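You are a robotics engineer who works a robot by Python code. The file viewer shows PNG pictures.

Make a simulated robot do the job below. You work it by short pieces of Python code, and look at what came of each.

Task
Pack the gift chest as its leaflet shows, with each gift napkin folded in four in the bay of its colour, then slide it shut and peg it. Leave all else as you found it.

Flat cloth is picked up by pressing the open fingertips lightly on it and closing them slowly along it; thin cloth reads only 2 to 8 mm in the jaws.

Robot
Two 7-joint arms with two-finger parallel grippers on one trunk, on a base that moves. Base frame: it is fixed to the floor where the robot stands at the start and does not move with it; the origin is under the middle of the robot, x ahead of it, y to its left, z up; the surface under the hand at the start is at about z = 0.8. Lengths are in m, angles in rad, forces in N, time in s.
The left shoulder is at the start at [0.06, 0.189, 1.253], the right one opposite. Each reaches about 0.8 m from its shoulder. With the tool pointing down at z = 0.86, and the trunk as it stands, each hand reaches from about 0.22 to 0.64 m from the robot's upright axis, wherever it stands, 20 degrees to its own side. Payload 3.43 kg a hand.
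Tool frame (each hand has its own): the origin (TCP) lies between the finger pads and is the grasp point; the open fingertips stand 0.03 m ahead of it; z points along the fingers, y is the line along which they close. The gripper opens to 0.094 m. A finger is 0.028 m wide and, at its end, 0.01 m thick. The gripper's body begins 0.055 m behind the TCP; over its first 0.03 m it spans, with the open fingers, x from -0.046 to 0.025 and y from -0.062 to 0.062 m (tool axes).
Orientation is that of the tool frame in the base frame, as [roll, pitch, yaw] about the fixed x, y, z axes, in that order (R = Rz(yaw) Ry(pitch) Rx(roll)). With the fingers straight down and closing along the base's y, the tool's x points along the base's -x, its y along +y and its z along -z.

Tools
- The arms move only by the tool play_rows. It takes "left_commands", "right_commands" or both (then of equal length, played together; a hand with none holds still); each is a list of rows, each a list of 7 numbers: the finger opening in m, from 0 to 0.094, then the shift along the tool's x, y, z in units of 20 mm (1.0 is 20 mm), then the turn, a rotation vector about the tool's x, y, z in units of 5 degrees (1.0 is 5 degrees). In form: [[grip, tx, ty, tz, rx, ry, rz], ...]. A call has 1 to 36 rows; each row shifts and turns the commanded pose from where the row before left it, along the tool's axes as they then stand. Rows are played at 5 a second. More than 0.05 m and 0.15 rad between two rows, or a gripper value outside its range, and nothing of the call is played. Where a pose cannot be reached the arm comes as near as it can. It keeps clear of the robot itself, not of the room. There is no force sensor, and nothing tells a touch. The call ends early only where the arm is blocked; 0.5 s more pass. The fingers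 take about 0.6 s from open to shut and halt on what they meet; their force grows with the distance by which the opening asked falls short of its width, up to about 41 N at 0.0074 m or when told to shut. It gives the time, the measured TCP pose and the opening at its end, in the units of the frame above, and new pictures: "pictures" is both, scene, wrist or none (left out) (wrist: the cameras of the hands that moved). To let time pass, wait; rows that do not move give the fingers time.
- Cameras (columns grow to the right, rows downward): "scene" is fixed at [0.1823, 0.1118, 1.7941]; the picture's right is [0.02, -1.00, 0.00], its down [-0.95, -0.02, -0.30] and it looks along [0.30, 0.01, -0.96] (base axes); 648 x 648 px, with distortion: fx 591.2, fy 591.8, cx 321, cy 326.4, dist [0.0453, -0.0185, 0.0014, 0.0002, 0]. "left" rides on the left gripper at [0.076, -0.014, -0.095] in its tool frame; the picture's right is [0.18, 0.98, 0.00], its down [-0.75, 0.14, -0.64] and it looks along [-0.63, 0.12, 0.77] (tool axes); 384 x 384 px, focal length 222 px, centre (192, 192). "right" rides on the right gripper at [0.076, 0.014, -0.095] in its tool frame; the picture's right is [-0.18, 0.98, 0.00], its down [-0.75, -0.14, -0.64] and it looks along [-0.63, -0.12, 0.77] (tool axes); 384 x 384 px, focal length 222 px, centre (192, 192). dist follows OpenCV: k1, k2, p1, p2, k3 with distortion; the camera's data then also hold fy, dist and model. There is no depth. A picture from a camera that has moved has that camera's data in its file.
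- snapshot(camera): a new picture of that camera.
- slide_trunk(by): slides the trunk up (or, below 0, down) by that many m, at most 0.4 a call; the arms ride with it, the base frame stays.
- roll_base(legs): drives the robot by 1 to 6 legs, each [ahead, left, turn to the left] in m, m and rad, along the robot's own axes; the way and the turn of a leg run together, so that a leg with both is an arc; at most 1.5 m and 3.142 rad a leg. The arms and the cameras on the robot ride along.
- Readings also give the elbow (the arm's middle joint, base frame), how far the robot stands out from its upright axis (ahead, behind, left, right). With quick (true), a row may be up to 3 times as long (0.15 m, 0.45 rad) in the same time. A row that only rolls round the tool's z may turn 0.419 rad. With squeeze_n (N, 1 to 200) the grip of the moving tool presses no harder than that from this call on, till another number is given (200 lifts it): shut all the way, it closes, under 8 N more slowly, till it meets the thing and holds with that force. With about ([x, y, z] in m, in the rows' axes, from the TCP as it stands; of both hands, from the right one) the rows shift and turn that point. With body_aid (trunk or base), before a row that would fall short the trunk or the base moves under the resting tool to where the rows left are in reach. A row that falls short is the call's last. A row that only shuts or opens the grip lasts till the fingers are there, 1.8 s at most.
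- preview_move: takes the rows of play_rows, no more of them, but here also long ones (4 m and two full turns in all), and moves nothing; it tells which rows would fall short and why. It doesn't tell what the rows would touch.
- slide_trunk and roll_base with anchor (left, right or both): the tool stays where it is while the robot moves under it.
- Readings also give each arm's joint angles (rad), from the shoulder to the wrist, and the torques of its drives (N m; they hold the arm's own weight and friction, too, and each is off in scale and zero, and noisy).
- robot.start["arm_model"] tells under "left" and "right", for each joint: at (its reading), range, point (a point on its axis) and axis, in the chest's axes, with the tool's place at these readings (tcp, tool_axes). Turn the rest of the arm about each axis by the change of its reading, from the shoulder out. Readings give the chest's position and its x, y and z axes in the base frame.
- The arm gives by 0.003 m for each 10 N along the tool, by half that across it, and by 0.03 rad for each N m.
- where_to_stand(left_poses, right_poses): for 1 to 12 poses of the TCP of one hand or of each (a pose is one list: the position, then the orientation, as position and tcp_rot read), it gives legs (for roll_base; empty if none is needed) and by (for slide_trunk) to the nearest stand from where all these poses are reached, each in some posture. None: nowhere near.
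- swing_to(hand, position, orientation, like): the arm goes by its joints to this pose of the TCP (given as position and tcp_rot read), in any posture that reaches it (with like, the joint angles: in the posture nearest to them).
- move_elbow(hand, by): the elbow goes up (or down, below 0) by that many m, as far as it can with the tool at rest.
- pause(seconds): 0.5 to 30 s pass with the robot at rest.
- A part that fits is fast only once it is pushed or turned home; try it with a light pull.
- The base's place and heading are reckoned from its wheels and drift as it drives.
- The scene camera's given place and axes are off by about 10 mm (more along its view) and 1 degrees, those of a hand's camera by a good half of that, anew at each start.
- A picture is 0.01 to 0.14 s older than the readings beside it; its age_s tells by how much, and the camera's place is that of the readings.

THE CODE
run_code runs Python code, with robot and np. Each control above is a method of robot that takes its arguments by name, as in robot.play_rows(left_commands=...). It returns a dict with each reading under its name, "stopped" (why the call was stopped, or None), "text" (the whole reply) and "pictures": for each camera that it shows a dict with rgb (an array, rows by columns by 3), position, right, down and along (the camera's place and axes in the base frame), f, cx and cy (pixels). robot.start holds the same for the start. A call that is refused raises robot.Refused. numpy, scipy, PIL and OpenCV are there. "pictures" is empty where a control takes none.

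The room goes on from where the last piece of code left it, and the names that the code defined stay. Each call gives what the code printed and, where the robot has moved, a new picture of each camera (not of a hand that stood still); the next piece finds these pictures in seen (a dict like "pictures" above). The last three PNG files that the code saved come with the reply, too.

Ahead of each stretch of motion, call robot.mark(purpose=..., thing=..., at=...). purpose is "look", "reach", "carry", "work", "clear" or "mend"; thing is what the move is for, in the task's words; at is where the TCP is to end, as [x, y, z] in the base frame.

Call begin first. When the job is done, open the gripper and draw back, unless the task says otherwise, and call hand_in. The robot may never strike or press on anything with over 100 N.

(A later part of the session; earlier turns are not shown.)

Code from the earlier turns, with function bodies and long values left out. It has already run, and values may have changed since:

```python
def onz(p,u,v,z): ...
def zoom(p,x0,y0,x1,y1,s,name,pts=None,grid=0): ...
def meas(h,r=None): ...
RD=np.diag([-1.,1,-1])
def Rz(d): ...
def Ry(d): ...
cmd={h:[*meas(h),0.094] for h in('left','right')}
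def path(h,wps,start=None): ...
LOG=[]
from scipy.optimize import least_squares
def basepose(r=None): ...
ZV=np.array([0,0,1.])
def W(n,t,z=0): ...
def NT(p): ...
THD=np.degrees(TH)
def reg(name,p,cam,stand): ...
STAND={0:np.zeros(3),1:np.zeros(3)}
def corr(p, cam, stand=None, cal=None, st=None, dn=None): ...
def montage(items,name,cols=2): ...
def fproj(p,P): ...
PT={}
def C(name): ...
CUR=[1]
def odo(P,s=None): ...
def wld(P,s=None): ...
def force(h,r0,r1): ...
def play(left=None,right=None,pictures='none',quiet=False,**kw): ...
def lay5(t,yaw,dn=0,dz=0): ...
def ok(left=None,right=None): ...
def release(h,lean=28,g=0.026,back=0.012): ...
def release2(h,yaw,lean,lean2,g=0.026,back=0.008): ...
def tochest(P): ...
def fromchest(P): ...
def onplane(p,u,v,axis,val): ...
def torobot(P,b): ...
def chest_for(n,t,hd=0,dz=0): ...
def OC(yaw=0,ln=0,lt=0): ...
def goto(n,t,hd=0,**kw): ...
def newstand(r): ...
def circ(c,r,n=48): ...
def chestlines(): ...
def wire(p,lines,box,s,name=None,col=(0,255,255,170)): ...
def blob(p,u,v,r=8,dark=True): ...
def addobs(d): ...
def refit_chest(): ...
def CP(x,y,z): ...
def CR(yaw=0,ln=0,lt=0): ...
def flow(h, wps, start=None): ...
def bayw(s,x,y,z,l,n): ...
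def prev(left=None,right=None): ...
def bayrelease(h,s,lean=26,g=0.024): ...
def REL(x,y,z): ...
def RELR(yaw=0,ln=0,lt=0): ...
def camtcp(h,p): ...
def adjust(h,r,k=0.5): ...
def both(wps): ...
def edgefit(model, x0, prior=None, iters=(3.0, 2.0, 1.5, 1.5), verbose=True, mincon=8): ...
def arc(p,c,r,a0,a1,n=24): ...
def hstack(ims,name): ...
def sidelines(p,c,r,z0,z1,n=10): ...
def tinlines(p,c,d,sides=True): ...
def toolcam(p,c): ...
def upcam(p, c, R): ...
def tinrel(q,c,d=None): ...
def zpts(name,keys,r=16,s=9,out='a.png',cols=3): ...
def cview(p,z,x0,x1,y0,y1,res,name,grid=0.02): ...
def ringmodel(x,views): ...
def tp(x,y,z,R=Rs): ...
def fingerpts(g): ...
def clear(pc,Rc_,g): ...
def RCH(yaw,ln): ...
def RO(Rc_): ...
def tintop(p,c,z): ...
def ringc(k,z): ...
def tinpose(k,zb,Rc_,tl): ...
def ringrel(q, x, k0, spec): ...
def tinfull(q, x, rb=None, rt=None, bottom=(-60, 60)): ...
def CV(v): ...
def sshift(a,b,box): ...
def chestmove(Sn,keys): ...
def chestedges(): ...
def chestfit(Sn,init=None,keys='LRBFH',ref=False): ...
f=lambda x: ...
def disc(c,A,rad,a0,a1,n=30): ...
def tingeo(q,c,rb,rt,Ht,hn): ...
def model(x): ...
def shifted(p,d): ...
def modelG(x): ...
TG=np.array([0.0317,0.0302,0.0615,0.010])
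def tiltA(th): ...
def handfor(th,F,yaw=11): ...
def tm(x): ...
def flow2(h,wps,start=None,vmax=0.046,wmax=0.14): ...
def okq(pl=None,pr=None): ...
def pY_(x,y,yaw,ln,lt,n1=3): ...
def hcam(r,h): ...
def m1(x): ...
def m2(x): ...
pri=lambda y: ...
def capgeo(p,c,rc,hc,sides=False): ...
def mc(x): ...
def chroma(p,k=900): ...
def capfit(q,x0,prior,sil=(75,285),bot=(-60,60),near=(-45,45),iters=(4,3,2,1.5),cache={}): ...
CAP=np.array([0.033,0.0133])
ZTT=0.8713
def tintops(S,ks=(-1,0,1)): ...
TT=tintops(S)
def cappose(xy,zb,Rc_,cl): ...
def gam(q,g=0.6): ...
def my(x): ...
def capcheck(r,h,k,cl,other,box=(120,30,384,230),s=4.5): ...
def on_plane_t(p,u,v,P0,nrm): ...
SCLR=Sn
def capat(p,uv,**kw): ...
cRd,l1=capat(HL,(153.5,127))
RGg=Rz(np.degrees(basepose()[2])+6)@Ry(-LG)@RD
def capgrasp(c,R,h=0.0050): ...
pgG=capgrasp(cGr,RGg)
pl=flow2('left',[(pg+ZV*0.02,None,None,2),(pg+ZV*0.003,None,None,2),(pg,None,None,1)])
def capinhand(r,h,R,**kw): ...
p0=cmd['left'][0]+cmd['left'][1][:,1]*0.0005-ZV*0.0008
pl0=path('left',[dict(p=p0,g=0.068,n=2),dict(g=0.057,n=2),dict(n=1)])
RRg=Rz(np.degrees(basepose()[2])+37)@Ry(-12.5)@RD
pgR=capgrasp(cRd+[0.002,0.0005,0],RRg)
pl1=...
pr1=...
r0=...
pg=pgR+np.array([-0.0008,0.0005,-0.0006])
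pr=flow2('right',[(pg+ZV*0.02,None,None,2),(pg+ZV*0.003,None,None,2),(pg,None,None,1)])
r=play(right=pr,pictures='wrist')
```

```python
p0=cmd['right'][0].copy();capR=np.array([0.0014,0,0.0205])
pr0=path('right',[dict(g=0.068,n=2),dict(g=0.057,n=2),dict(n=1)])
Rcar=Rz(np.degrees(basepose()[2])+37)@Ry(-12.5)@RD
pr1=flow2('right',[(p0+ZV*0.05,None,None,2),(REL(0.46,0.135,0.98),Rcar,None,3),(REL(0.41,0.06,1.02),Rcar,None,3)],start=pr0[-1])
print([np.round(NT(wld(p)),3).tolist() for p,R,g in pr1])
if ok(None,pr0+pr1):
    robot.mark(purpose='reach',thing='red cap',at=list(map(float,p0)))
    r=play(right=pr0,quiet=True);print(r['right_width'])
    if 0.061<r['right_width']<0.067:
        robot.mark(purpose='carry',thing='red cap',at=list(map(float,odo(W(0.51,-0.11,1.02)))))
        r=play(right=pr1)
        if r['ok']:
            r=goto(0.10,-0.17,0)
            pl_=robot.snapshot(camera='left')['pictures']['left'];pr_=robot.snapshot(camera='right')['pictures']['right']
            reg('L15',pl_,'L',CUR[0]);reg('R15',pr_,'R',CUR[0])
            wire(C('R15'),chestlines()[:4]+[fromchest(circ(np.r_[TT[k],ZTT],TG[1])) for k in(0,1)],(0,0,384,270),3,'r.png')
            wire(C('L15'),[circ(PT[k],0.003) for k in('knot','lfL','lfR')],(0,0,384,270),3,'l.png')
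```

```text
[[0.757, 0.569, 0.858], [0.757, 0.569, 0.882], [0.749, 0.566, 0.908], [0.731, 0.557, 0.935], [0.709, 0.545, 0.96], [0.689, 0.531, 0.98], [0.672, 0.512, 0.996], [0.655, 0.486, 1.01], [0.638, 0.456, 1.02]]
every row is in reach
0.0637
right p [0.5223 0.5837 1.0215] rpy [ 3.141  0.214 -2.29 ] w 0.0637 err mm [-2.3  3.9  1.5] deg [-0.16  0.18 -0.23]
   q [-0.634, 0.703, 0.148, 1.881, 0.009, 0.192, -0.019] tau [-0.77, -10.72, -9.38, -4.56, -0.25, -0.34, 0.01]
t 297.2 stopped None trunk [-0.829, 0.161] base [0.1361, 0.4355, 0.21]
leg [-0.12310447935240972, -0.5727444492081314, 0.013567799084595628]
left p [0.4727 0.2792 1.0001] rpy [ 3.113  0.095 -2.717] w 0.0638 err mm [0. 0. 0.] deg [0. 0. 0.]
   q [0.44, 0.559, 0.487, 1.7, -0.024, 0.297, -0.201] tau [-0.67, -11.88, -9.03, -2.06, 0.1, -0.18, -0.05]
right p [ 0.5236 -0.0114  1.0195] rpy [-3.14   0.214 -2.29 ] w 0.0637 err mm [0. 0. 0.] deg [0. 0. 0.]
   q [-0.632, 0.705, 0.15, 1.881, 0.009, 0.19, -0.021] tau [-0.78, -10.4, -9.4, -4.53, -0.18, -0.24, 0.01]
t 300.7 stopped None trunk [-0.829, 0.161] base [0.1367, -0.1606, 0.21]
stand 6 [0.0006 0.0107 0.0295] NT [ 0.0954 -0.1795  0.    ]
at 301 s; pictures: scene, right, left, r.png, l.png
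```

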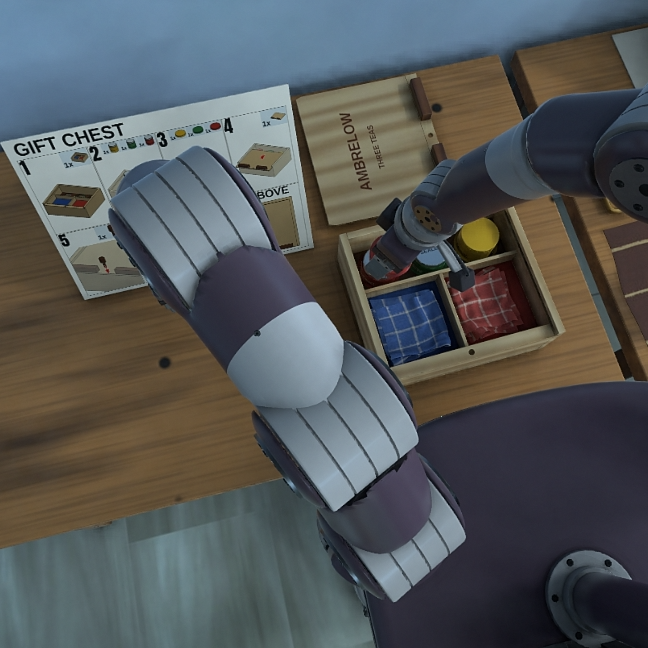

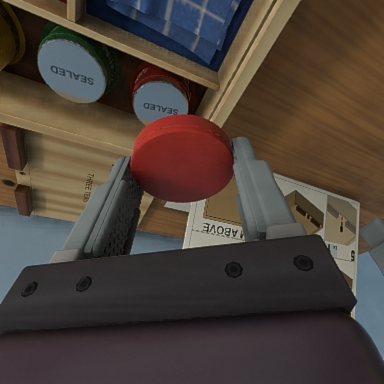

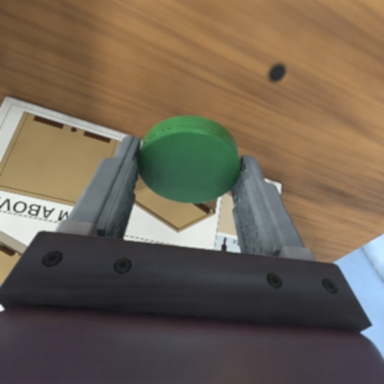

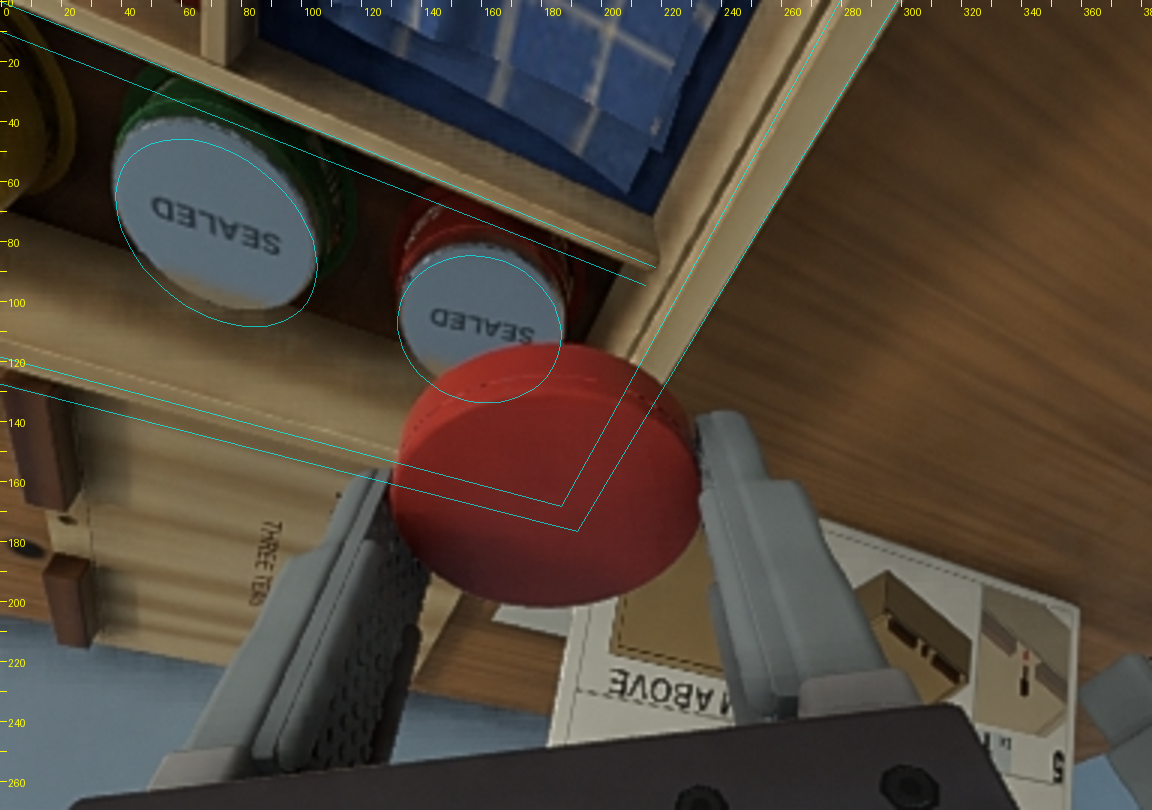

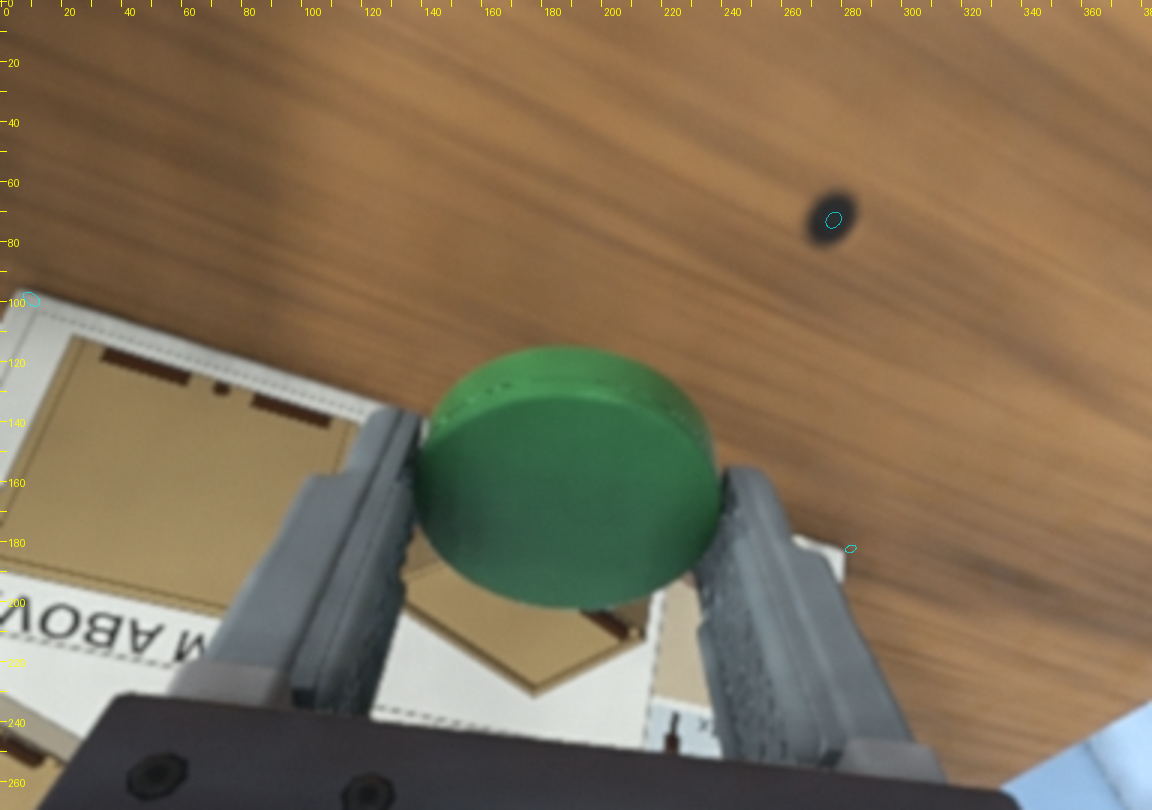

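```python
def locpts(obs):
    s=CUR[0]
    def f(st): return np.concatenate([(fproj(corr(p,c,s,st=st),np.array([P]))[0]-uv)/sg for p,c,P,uv,sg in obs])
    x=least_squares(f,STAND[s],x_scale=0.001);print('stand',x.x,'change',x.x-STAND[s],'resid',np.round(x.fun,1));STAND[s]=x.x
q=C('R15');obs=[]
for k,uv,rng in[(0,(72,70),(-170,170)),(1,(160,105),(-100,60))]:
    c0=onz(q,*uv,ZTT);c=edgefit(lambda x:[(q,arc(q,np.r_[x,ZTT],TG[1]-0.0004,*rng,50))],c0[:2],iters=(4,3,2,1.5))
    obs.append((pr_,'R',fromchest(np.r_[TT[k],ZTT]),fproj(q,np.array([np.r_[c,ZTT]]))[0],0.5))
obs+=[(pl_,'L',PT['knot'],blob(pl_,277,72,12),0.7),(pl_,'L',PT['lfR'],(5.8,95.3),0.8),(pl_,'L',PT['lfL'],(281.3,182.3),0.8),(pr_,'R',PT['lfL'],(359.5,201.5),0.8)]
locpts(obs)
wire(C('R15'),chestlines()[:4]+[fromchest(circ(np.r_[TT[k],ZTT],TG[1])) for k in(0,1)],(0,0,384,270),3,'r.png')
for psi in(25,30,35):
    Rc_=RCH(psi,12.5);pc_=np.r_[TT[1],ZTT+0.005]-Rc_@capR;print(psi,[clear(pc_,Rc_,g).tolist() for g in(0.0637,0.069)])
```

```text
x [ 0.5859 -0.0705] rms px 0.3 n 50 sd mm [0.11 0.09]
x [0.5624 0.015 ] rms px 0.63 n 46 sd mm [0.16 0.15]
stand [0.007 0.008 0.042] change [ 0.0064 -0.0027  0.0125] resid [-1.  -0.  -0.3 -0.9  0.5  0.3  2.   0.7  0.2  0.5  0.2  0.3]
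25 [[1.2, 8.4, 11.7], [-1.2, 7.2, 10.6]]
30 [[2.2, 5.8, 9.1], [-0.1, 4.5, 7.8]]
35 [[3.6, 3.5, 6.7], [1.4, 2.0, 5.2]]
at 301 s; pictures: r.png
```

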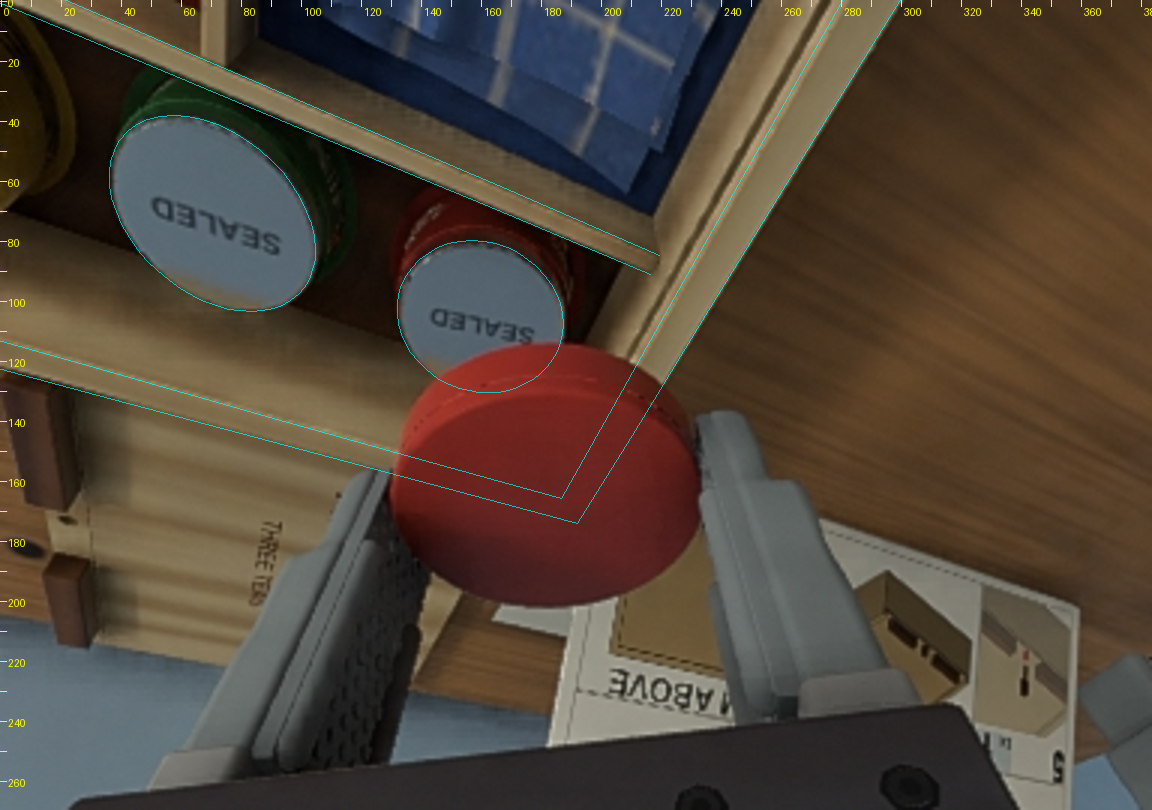

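```python
RRc=RCH(35,12.5)
pr=flow2('right',[(cappose(TT[1],0.925,RRc,capR),RO(RRc),None,4),(cappose(TT[1],ZTT+0.016,RRc,capR),None,None,3),(cappose(TT[1],ZTT+0.008,RRc,capR),None,None,2)])
def capalign(r,h,k,other,cl,box=(0,30,270,230),s=4.5):
    q,pc,Rmc=hcam(r,h);ct=np.r_[TT[k],ZTT]-pc;ls=[]
    if other is not None:
        xg_=edgefit(lambda x:[(q,arc(q,x,TG[1]-0.0004,-170,170,60))],np.r_[TT[other],ZTT]-pc,iters=(4,3,2,1.5));print('other off',xg_-(np.r_[TT[other],ZTT]-pc));ct=xg_+np.r_[TT[k]-TT[other],0];ls=[circ(xg_,TG[1]-0.0004)]
    print('tin - cap',np.round((ct-Rmc@cl)*1000,1))
    wire(gam(q),ls+[arc(q,ct,TG[1],-90,90),arc(q,ct-ZV*0.01,TG[0],-90,90),arc(q,Rmc@cl-ZV*CAP[1],CAP[0],-90,90),circ(Rmc@cl,CAP[0]-0.0003)],box,s,'a.png');return ct-Rmc@cl
if ok(None,pr):
    robot.mark(purpose='carry',thing='red cap',at=list(map(float,pr[-1][0])))
    r=play(right=pr,pictures='wrist');rfree=r
    d=capalign(r,'right',1,0,capR)
```

```text
every row is in reach
right p [ 0.5636 -0.0108  0.9137] rpy [-3.141  0.212 -2.262] w 0.0637 err mm [-0.5  0.3  0.8] deg [-0.29  0.2   0.03]
   q [-0.557, 1.011, 0.216, 1.597, 0.241, 0.105, -0.353] tau [-0.73, -12.21, -9.4, -4.43, -0.16, -0.34, -0.04]
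t 302.9 stopped None trunk [-0.829, 0.161] base [0.1368, -0.1605, 0.21]
x [ 0.0003 -0.0874 -0.0424] rms px 0.41 n 33 sd mm [0.21 0.14 0.28]
other off [-0.0008  0.     -0.    ]
tin - cap [ -0.2  -0.3 -22.1]
at 303 s; pictures: scene, right, a.png
```

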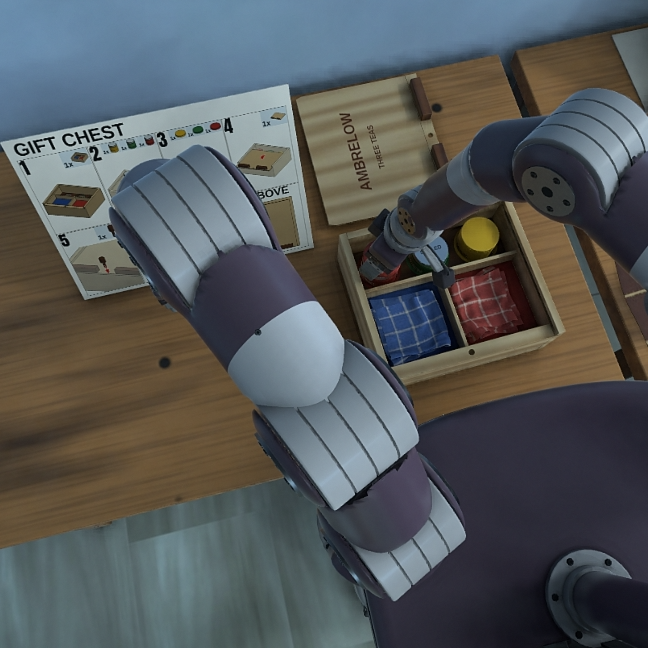

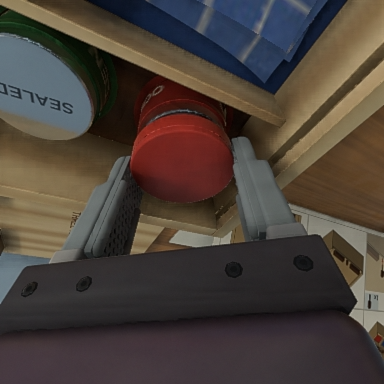

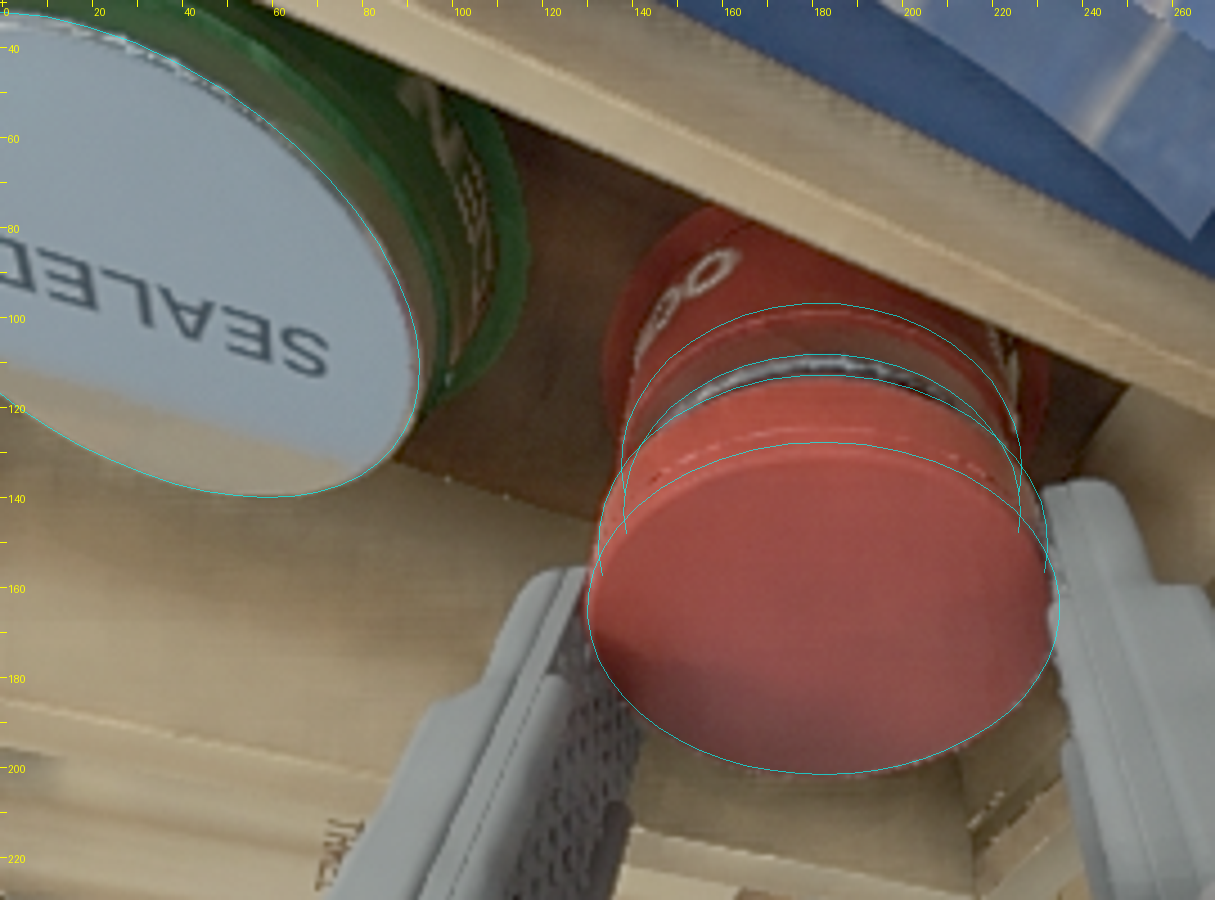

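```python
def capon(h,d,k,cl,other,box):
    global r
    kw=lambda P:{h:P};thing={1:'red cap',0:'green cap'}[k]
    pT=cmd[h][0]+CV((d[0],d[1],d[2]+CAP[1]))
    robot.mark(purpose='work',thing=thing,at=list(map(float,pT-ZV*0.009)))
    r=play(**kw(path(h,[dict(p=pT+ZV*0.001,n=2),dict(p=pT-ZV*0.004,n=3)])),pictures='wrist');F=force(h,rfree,r);print('F',F);ra=r
    if np.linalg.norm(F)>6 or not r['ok']: return pT,None,[ra]
    r=play(**kw(path(h,[dict(p=pT-ZV*0.021,n=6),dict(n=1)])));print('F',force(h,ra,r));zs=meas(h,r)[0][2]
    r['pictures'][h]=robot.snapshot(camera=h)['pictures'][h];rb=r;print('seat under first touch',pT[2]-zs,'cap top over tin top by reading',(hcam(r,h)[1]+hcam(r,h)[2]@cl)[2]-ZTT)
    pU=pT.copy();pU[2]=zs+0.0065
    r=play(**kw(path(h,[dict(p=pU,n=4),dict(n=1)])));print('F',force(h,ra,r));r['pictures'][h]=robot.snapshot(camera=h)['pictures'][h]
    montage([(gam(x['pictures'][h],0.6),box,5,[(152,100),(181,113)]) for x in(ra,rb,r)],'b.png',cols=2)
    return pT,zs,[ra,rb,r]
pT,zs,rs=capon('right',d,1,capR,0,(100,60,260,215))
```

```text
right p [ 0.563  -0.0114  0.9007] rpy [-3.141  0.212 -2.262] w 0.0637 err mm [-1.  -0.   0.6] deg [-0.29  0.2   0.03]
   q [-0.557, 1.04, 0.237, 1.562, 0.278, 0.091, -0.389] tau [-0.83, -11.81, -9.67, -4.22, -0.26, -0.22, 0.0]
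t 304.1 stopped None trunk [-0.829, 0.161] base [0.1368, -0.1605, 0.21]
F [ 0.4851  0.0683 -0.0482]
right p [ 0.5633 -0.0106  0.8949] rpy [-3.139  0.226 -2.263] w 0.0636 err mm [-0.7  0.8 11.8] deg [ 0.25 -0.4  -0.06]
   q [-0.555, 1.045, 0.274, 1.522, 0.332, 0.079, -0.445] tau [-0.6, -3.29, -0.49, -0.47, -0.12, 0.29, -0.03]
t 305.7 stopped None trunk [-0.829, 0.161] base [0.1368, -0.1605, 0.21]
F [-0.826   1.6146 21.6519]
seat under first touch 0.00923544694759404 cap top over tin top by reading 0.0033076581609404743
right p [ 0.5618 -0.0132  0.9018] rpy [ 3.141  0.217 -2.261] w 0.0636 err mm [-2.2 -1.8  0.4] deg [-0.03  0.07  0.1 ]
   q [-0.557, 1.025, 0.258, 1.557, 0.302, 0.089, -0.414] tau [-0.64, -12.51, -9.41, -4.57, -0.12, -0.29, -0.08]
t 307.0 stopped None trunk [-0.829, 0.161] base [0.1368, -0.1604, 0.21]
F [-0.3036 -0.0134 -0.7096]
at 307 s; pictures: scene, right, b.png
```

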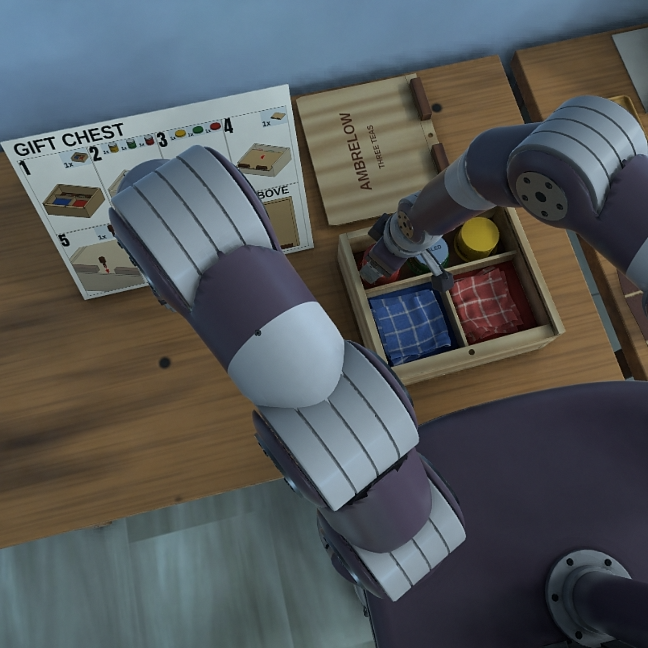

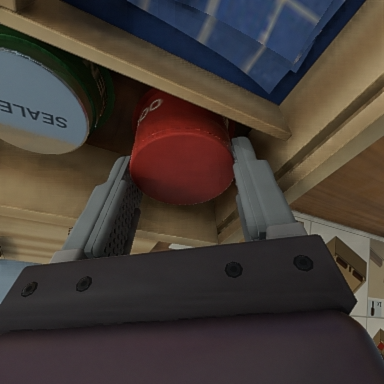

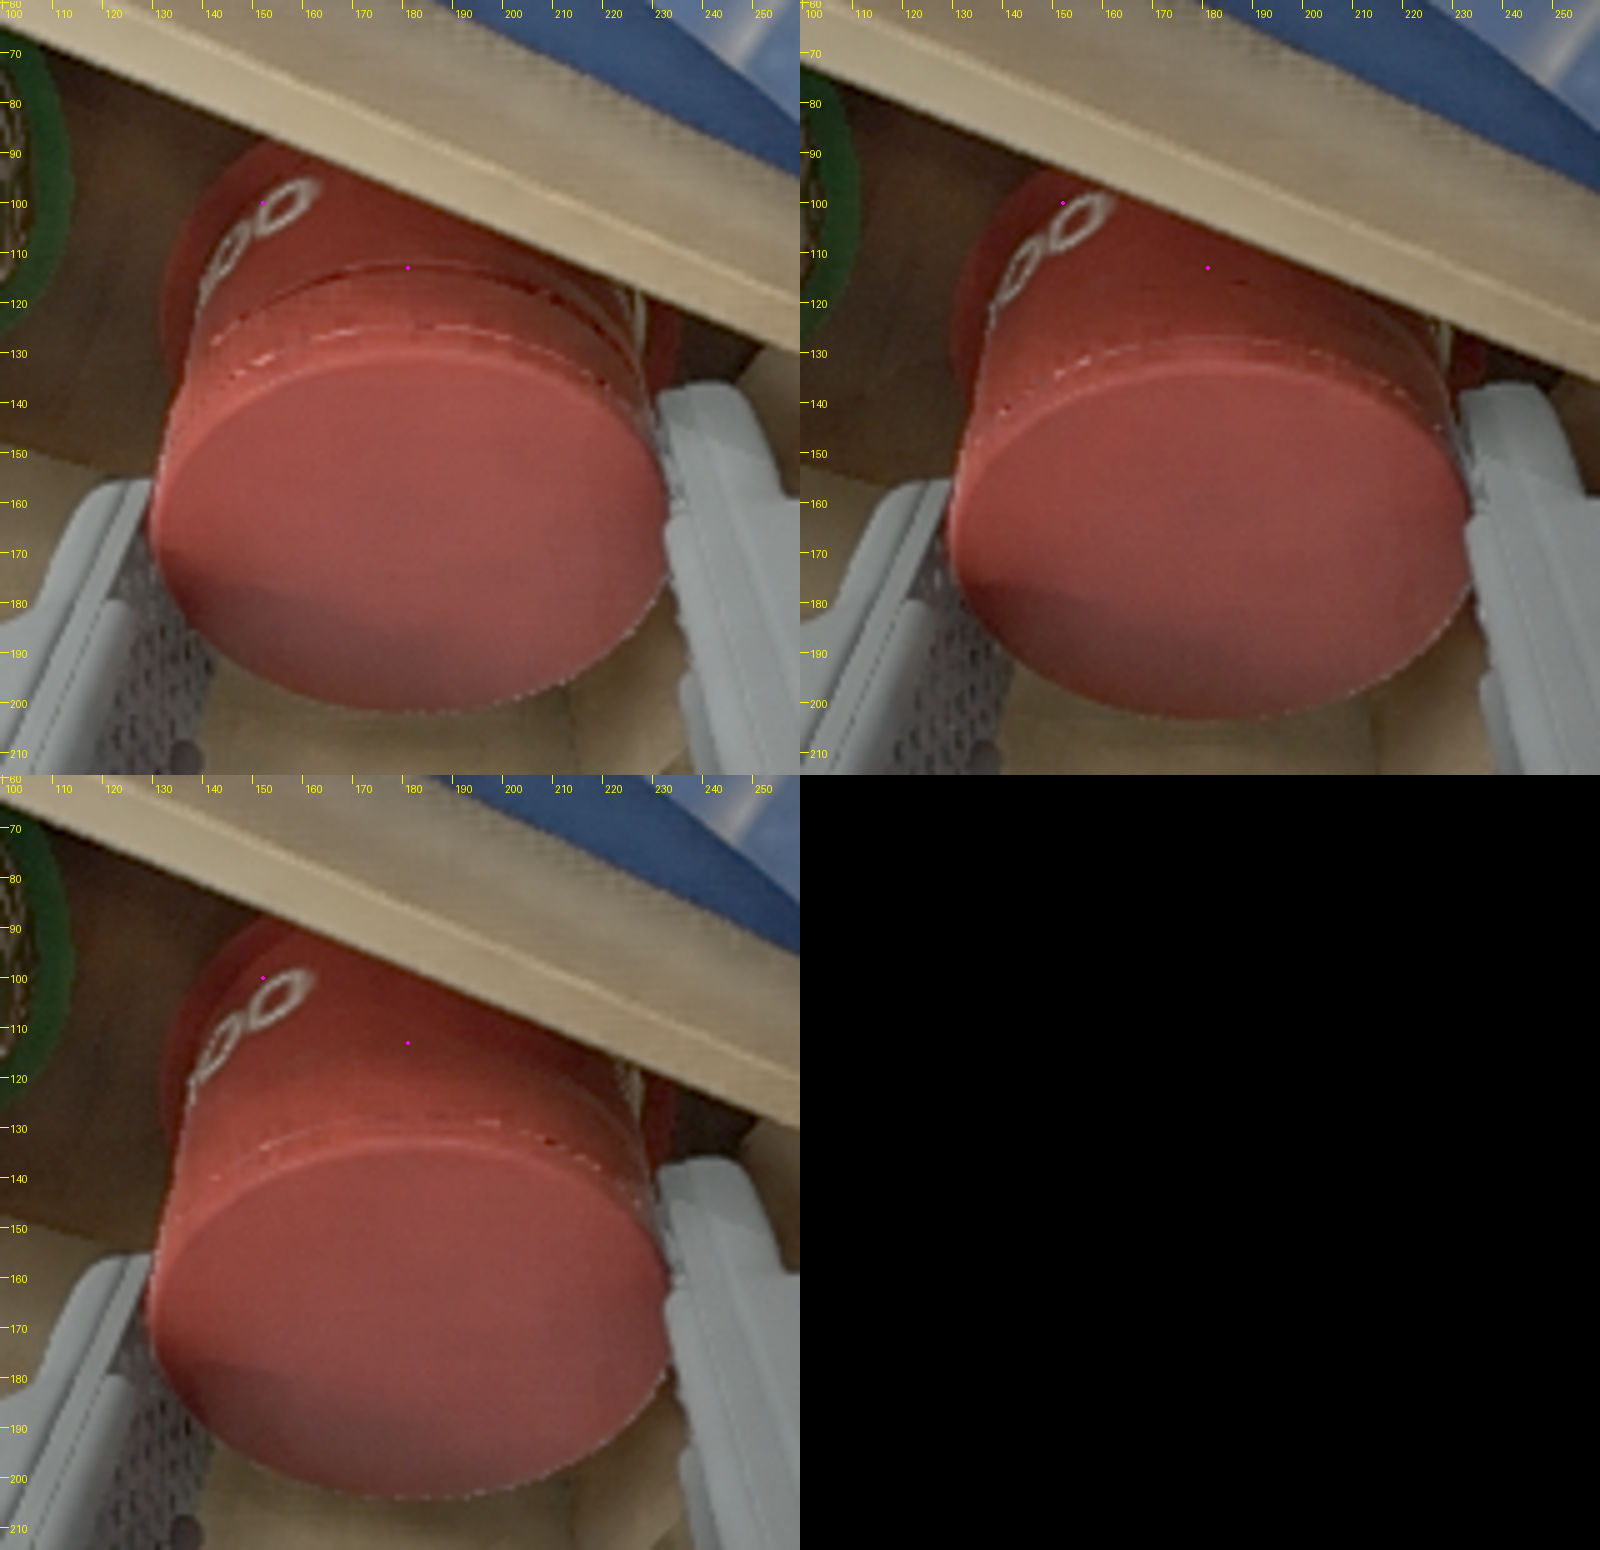

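```python
zoom(SCLR,285,60,475,235,6,'a.png',grid=10)
zoom(gam(LOG[59]['pictures']['right'],0.7),210,0,384,240,5,'b.png',grid=10)
zoom(gam(LOG[58]['pictures']['right'],0.7),205,0,384,190,6,'c.png',grid=10)
```

```text
at 307 s; pictures: a.png, b.png, c.png
```

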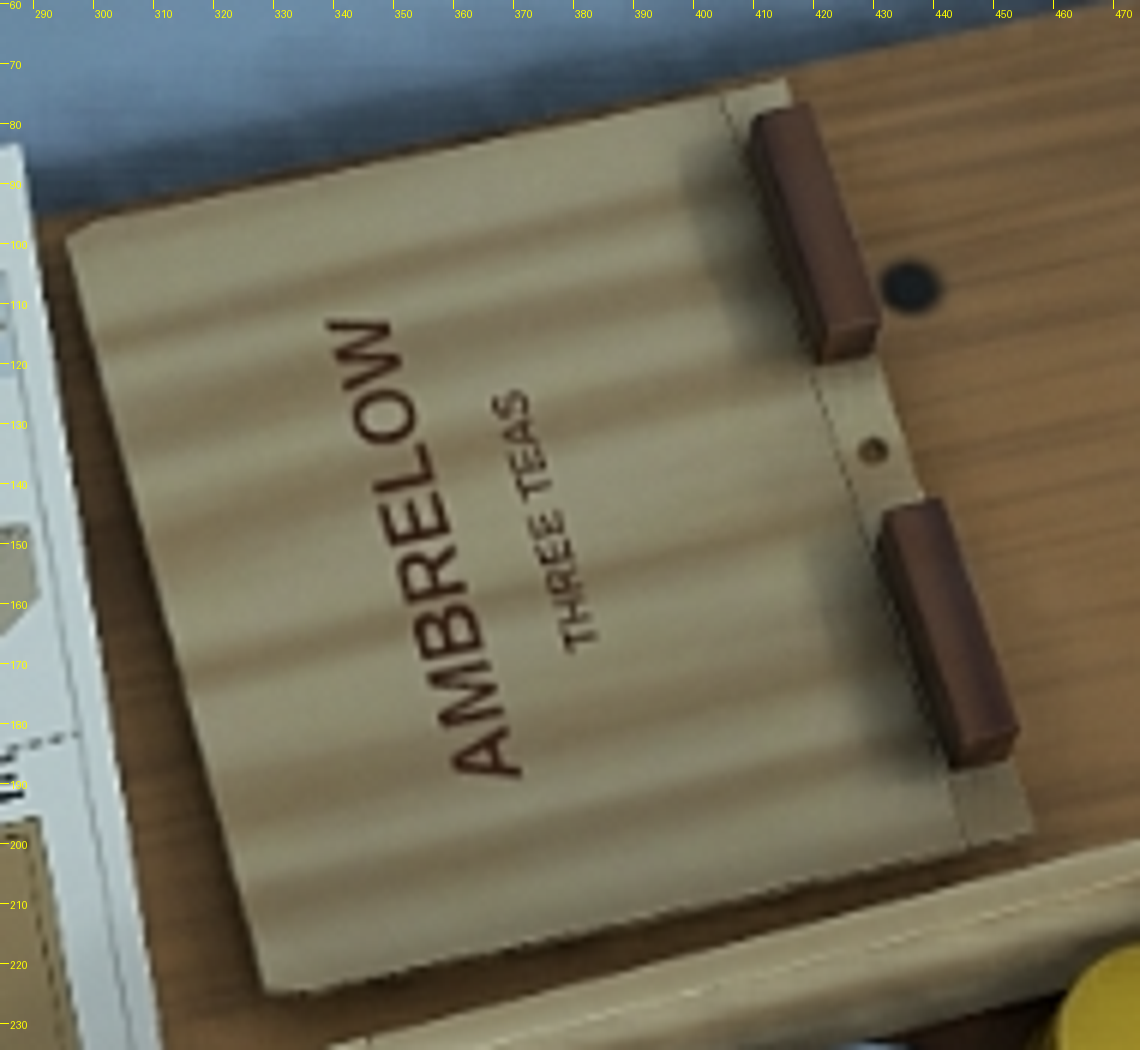

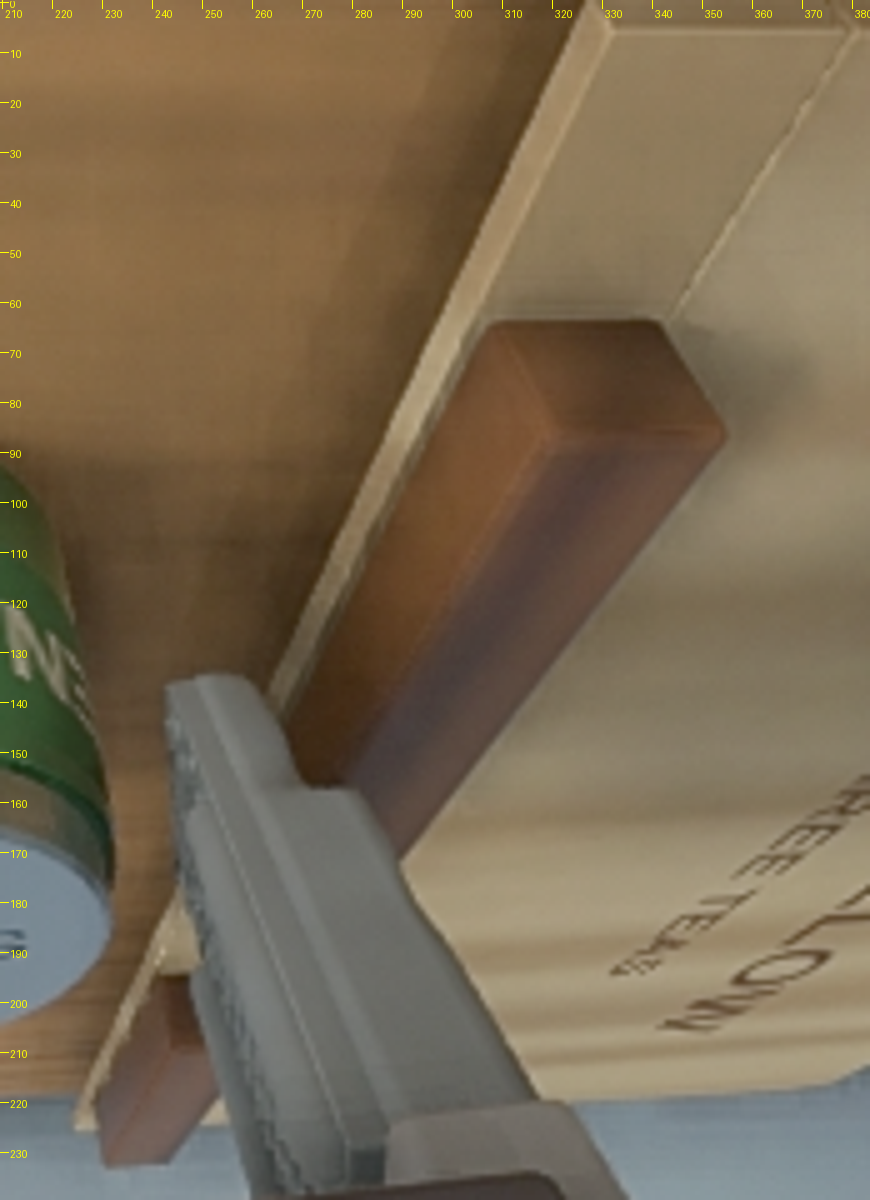

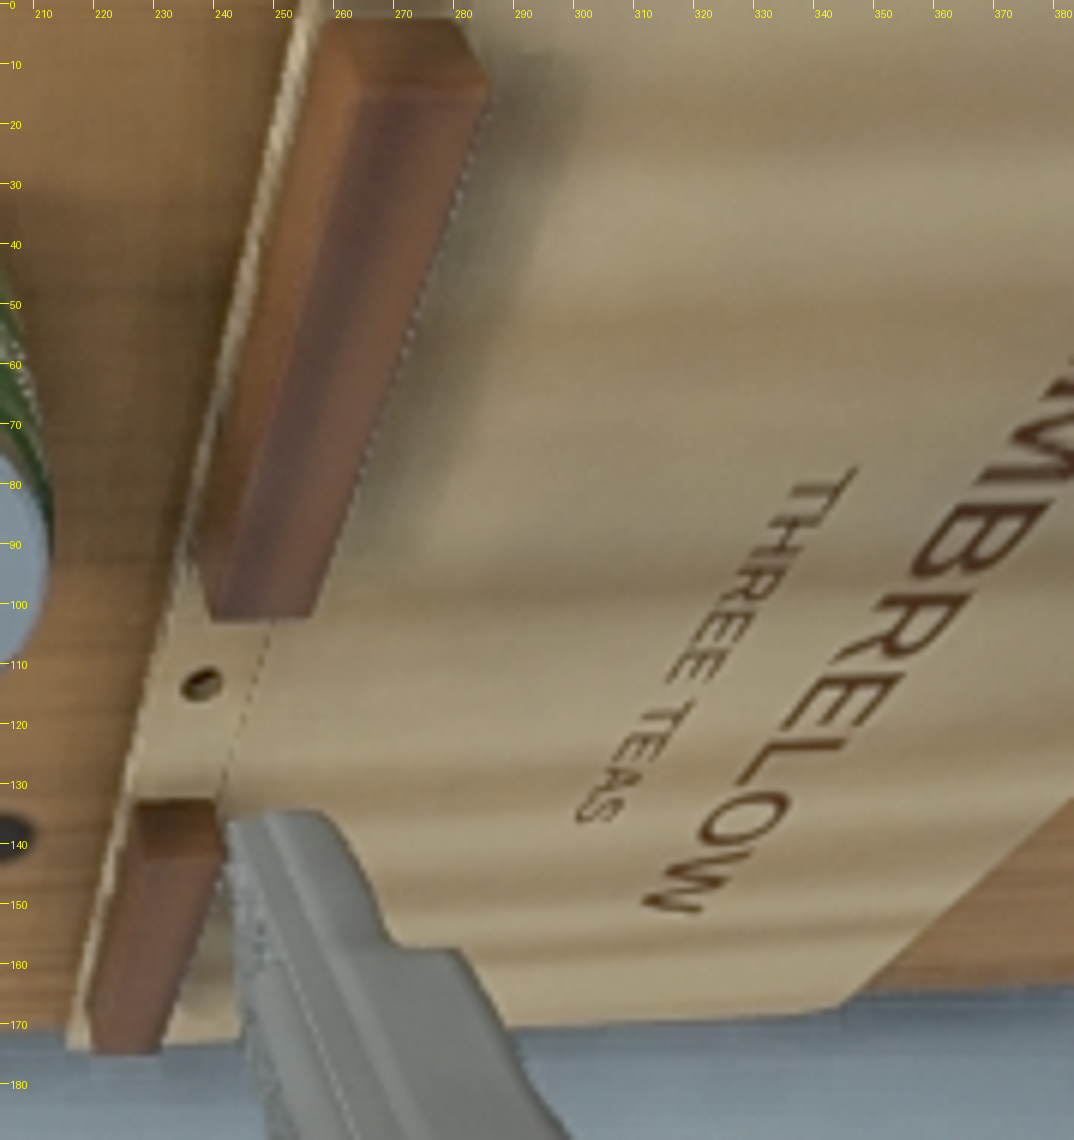

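```python
Sx=corr(SCLR,'S');R58=C('R13');R59=corr(LOG[59]['pictures']['right'],'R',4)
names=['x','y','z','yaw','W','Xf','Xl','cx','cy','y1','y2','hw','hh','hx','th']
def lidpts(m):
    W_,Xf,Xl,cx,cy,y1,y2,hw,hh,hx,th=m
    return dict(hole=(0,0,0),FL=(Xf,W_,0),FR=(Xf,-W_,0),BL=(Xl,W_-cy,0),BL2=(Xl-cx,W_,0),BR=(Xl,-W_+cy,0),BR2=(Xl-cx,-W_,0),
      Lto_f=(hx-hw,y2,hh),Lto_b=(hx+hw,y2,hh),Lti_f=(hx-hw,y1,hh),Lti_b=(hx+hw,y1,hh),Lbo_f=(hx-hw,y2,0),Lbo_b=(hx+hw,y2,0),
      Rbi_f=(hx-hw,-y1,0),Rbi_b=(hx+hw,-y1,0),Rto_f=(hx-hw,-y2,hh),Rto_b=(hx+hw,-y2,hh),Rti_f=(hx-hw,-y1,hh),Rti_b=(hx+hw,-y1,hh))
LO=[(0,'hole',(430,134.5)),(0,'FL',(456.7,197.6)),(0,'FR',(415.3,72.3)),(0,'BL',(328.5,224.7)),(0,'BL2',(337,225.2)),(0,'BR',(295.4,99.0)),(0,'BR2',(302,95.3)),(0,'Lto_f',(454.3,180.5)),(0,'Lti_f',(441.3,142.2)),(0,'Rto_f',(419,76.2)),(0,'Rti_f',(431.3,112)),(0,'Lbo_b',(442.5,187.7)),(0,'Rbi_b',(420.5,120.3)),
 (1,'hole',(238,113.5)),(1,'FR',(217,174.3)),(1,'Lti_f',(240,103)),(1,'Lti_b',(256.5,102.3)),(1,'Lto_f',(263.5,15.5)),(1,'Lto_b',(286.3,14.5)),(1,'Lbo_f',(258.3,3)),(1,'Lbo_b',(279.5,2.5)),(1,'Rbi_f',(226.5,133)),(1,'Rbi_b',(240,132.5)),(1,'Rto_f',(219.3,175)),(1,'Rto_b',(231,175)),(1,'BR',(344,167.3)),
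 (2,'FL',(331.5,5.8)),(2,'Lbo_f',(307,64)),(2,'Lbo_b',(341.5,63.5)),(2,'Lto_f',(320.5,87.5)),(2,'Lto_b',(355.8,87)),(2,'FR',(225.5,225.3)),(2,'Rto_f',(230.5,232.3)),(2,'Rto_b',(244,232))]
def f(x):
    P=lidpts(x[4:15]);A=Rz(np.degrees(x[3]));V_=[Sx,shifted(R58,x[15:18]),shifted(R59,x[18:21])]
    return np.concatenate([(fproj(V_[i],np.array([A@np.array(P[k])+x[:3]]))[0]-uv)/0.5 for i,k,uv in LO]+[x[15:]/0.0012,[(x[14]-0.006)/0.001]])
x0=np.r_[PT['lidhole'],np.radians(105),0.14,-0.01,0.235,0.014,0.003,0.025,0.11,0.008,0.018,0,0.006,np.zeros(6)]
s_=least_squares(f,x0,x_scale=0.001,loss='soft_l1');x=s_.x;print(dict(zip(names,np.round(x,4))),np.round(x[15:]*1000,1),'rms',np.sqrt((s_.fun**2).mean())*0.5);print(NT(x[:3]),np.degrees(x[3])-THD)
LID=dict(o=x[:3].copy(),yaw=x[3]);LM=x[4:15].copy();lsh=x[15:].copy()
def lidlines(m=None):
    W_,Xf,Xl,cx,cy,y1,y2,hw,hh,hx,th=LM if m is None else m
    o=[(Xf,W_),(Xl-cx,W_),(Xl,W_-cy),(Xl,-W_+cy),(Xl-cx,-W_),(Xf,-W_),(Xf,W_)]
    L=[np.array([(*a,0) for a in o]),np.array([(*a,-th) for a in o])]
    for s in(1,-1):
        b=[(hx-hw,s*y1),(hx-hw,s*y2),(hx+hw,s*y2),(hx+hw,s*y1),(hx-hw,s*y1)]
        L+=[np.array([(*a,0) for a in b]),np.array([(*a,hh) for a in b])]
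    return L+[circ((0,0,0),0.0043)]
ls=[l@Rz(np.degrees(LID['yaw'])).T+LID['o'] for l in lidlines()]
hstack([wire(Sx,ls,(285,60,475,235),5),wire(shifted(R59,x[18:21]),ls,(210,0,384,240),4)],'a.png')
```

```text
{'x': np.float64(0.8558), 'y': np.float64(-0.081), 'z': np.float64(0.8168), 'yaw': np.float64(1.8413), 'W': np.float64(0.1419), 'Xf': np.float64(-0.0107), 'Xl': np.float64(0.234), 'cx': np.float64(0.0147), 'cy': np.float64(0.0036), 'y1': np.float64(0.0338), 'y2': np.float64(0.1166), 'hw': np.float64(0.0092), 'hh': np.float64(0.0192), 'hx': np.float64(0.0007), 'th': np.float64(0.006)} [-0.7  0.8 -0.5 -0.7 -0.2 -0.5] rms 0.3681206670642785
[ 0.8082 -0.2927  0.8168] 91.00095072690273
at 307 s; pictures: a.png
```

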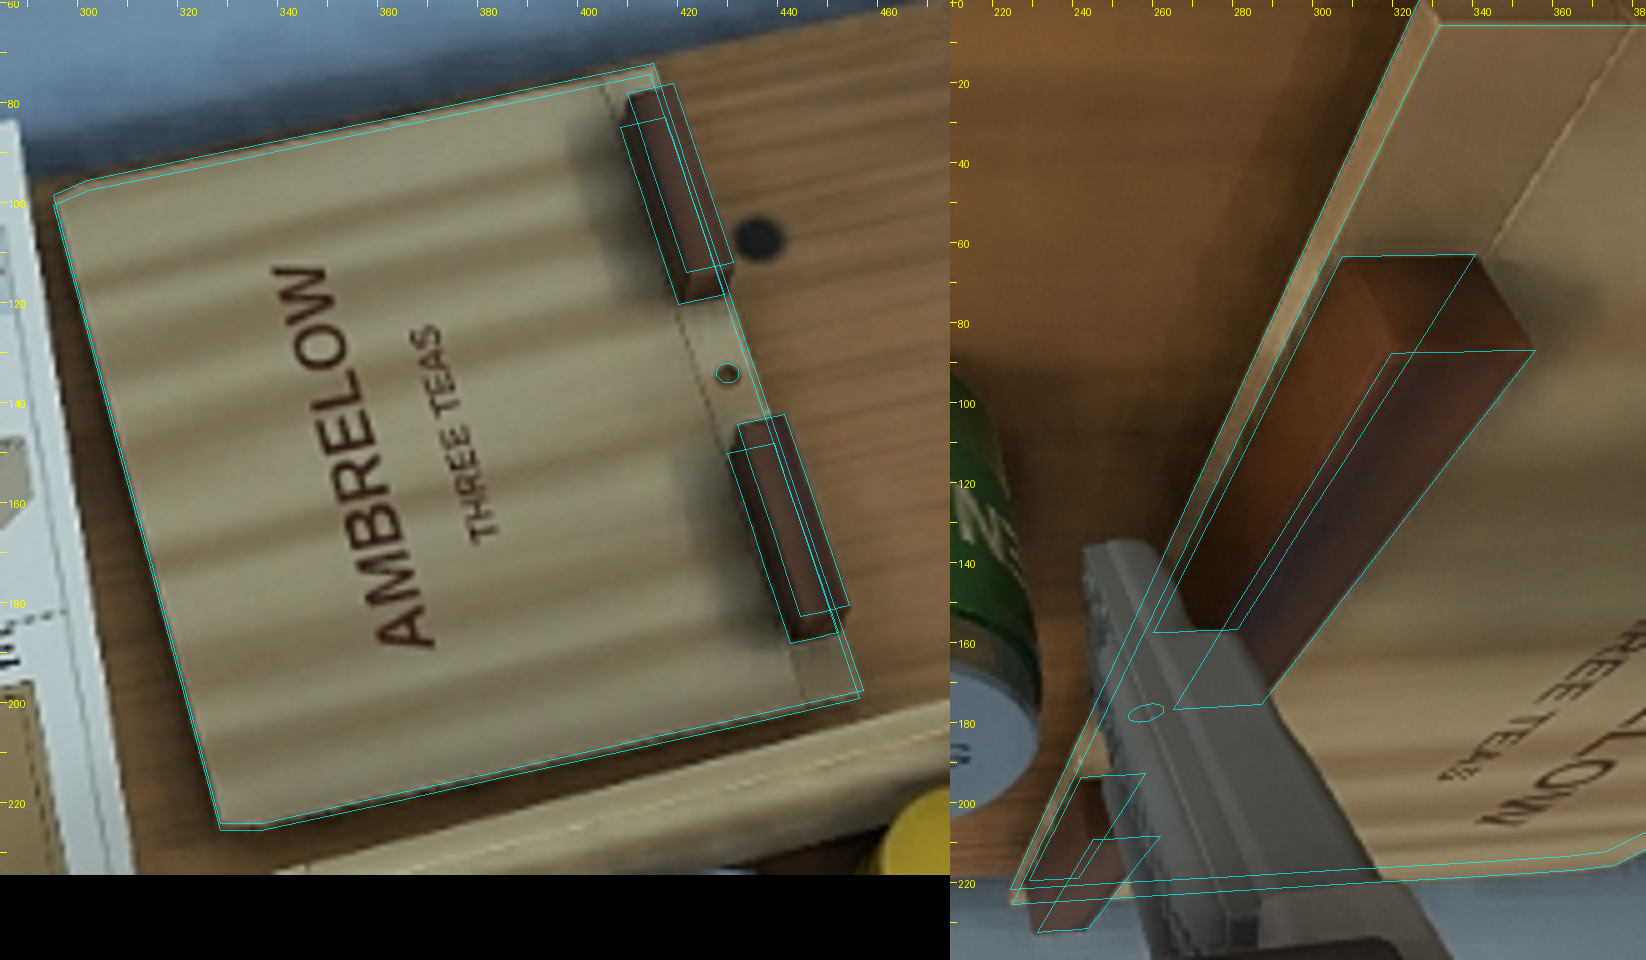

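```python
montage([(gam(LOG[53]['pictures']['right'],0.7),(55,0,135,70),9,None),(gam(LOG[61]['pictures']['left'],0.7),(50,98,135,175),8,None),(gam(SCLR,0.8),(535,310,575,355),15,None),(gam(SCLR,0.8),(368,358,412,400),15,None)],'a.png',cols=2)
it=[(gam(LOG[i]['pictures'][c],0.7),(0,0,384,270),1.7,None) for i,c in[(25,'right'),(30,'left'),(29,'left'),(28,'left'),(3,'right'),(4,'right')]]
montage(it,'b.png',cols=3)
```

```text
at 307 s; pictures: a.png, b.png
```

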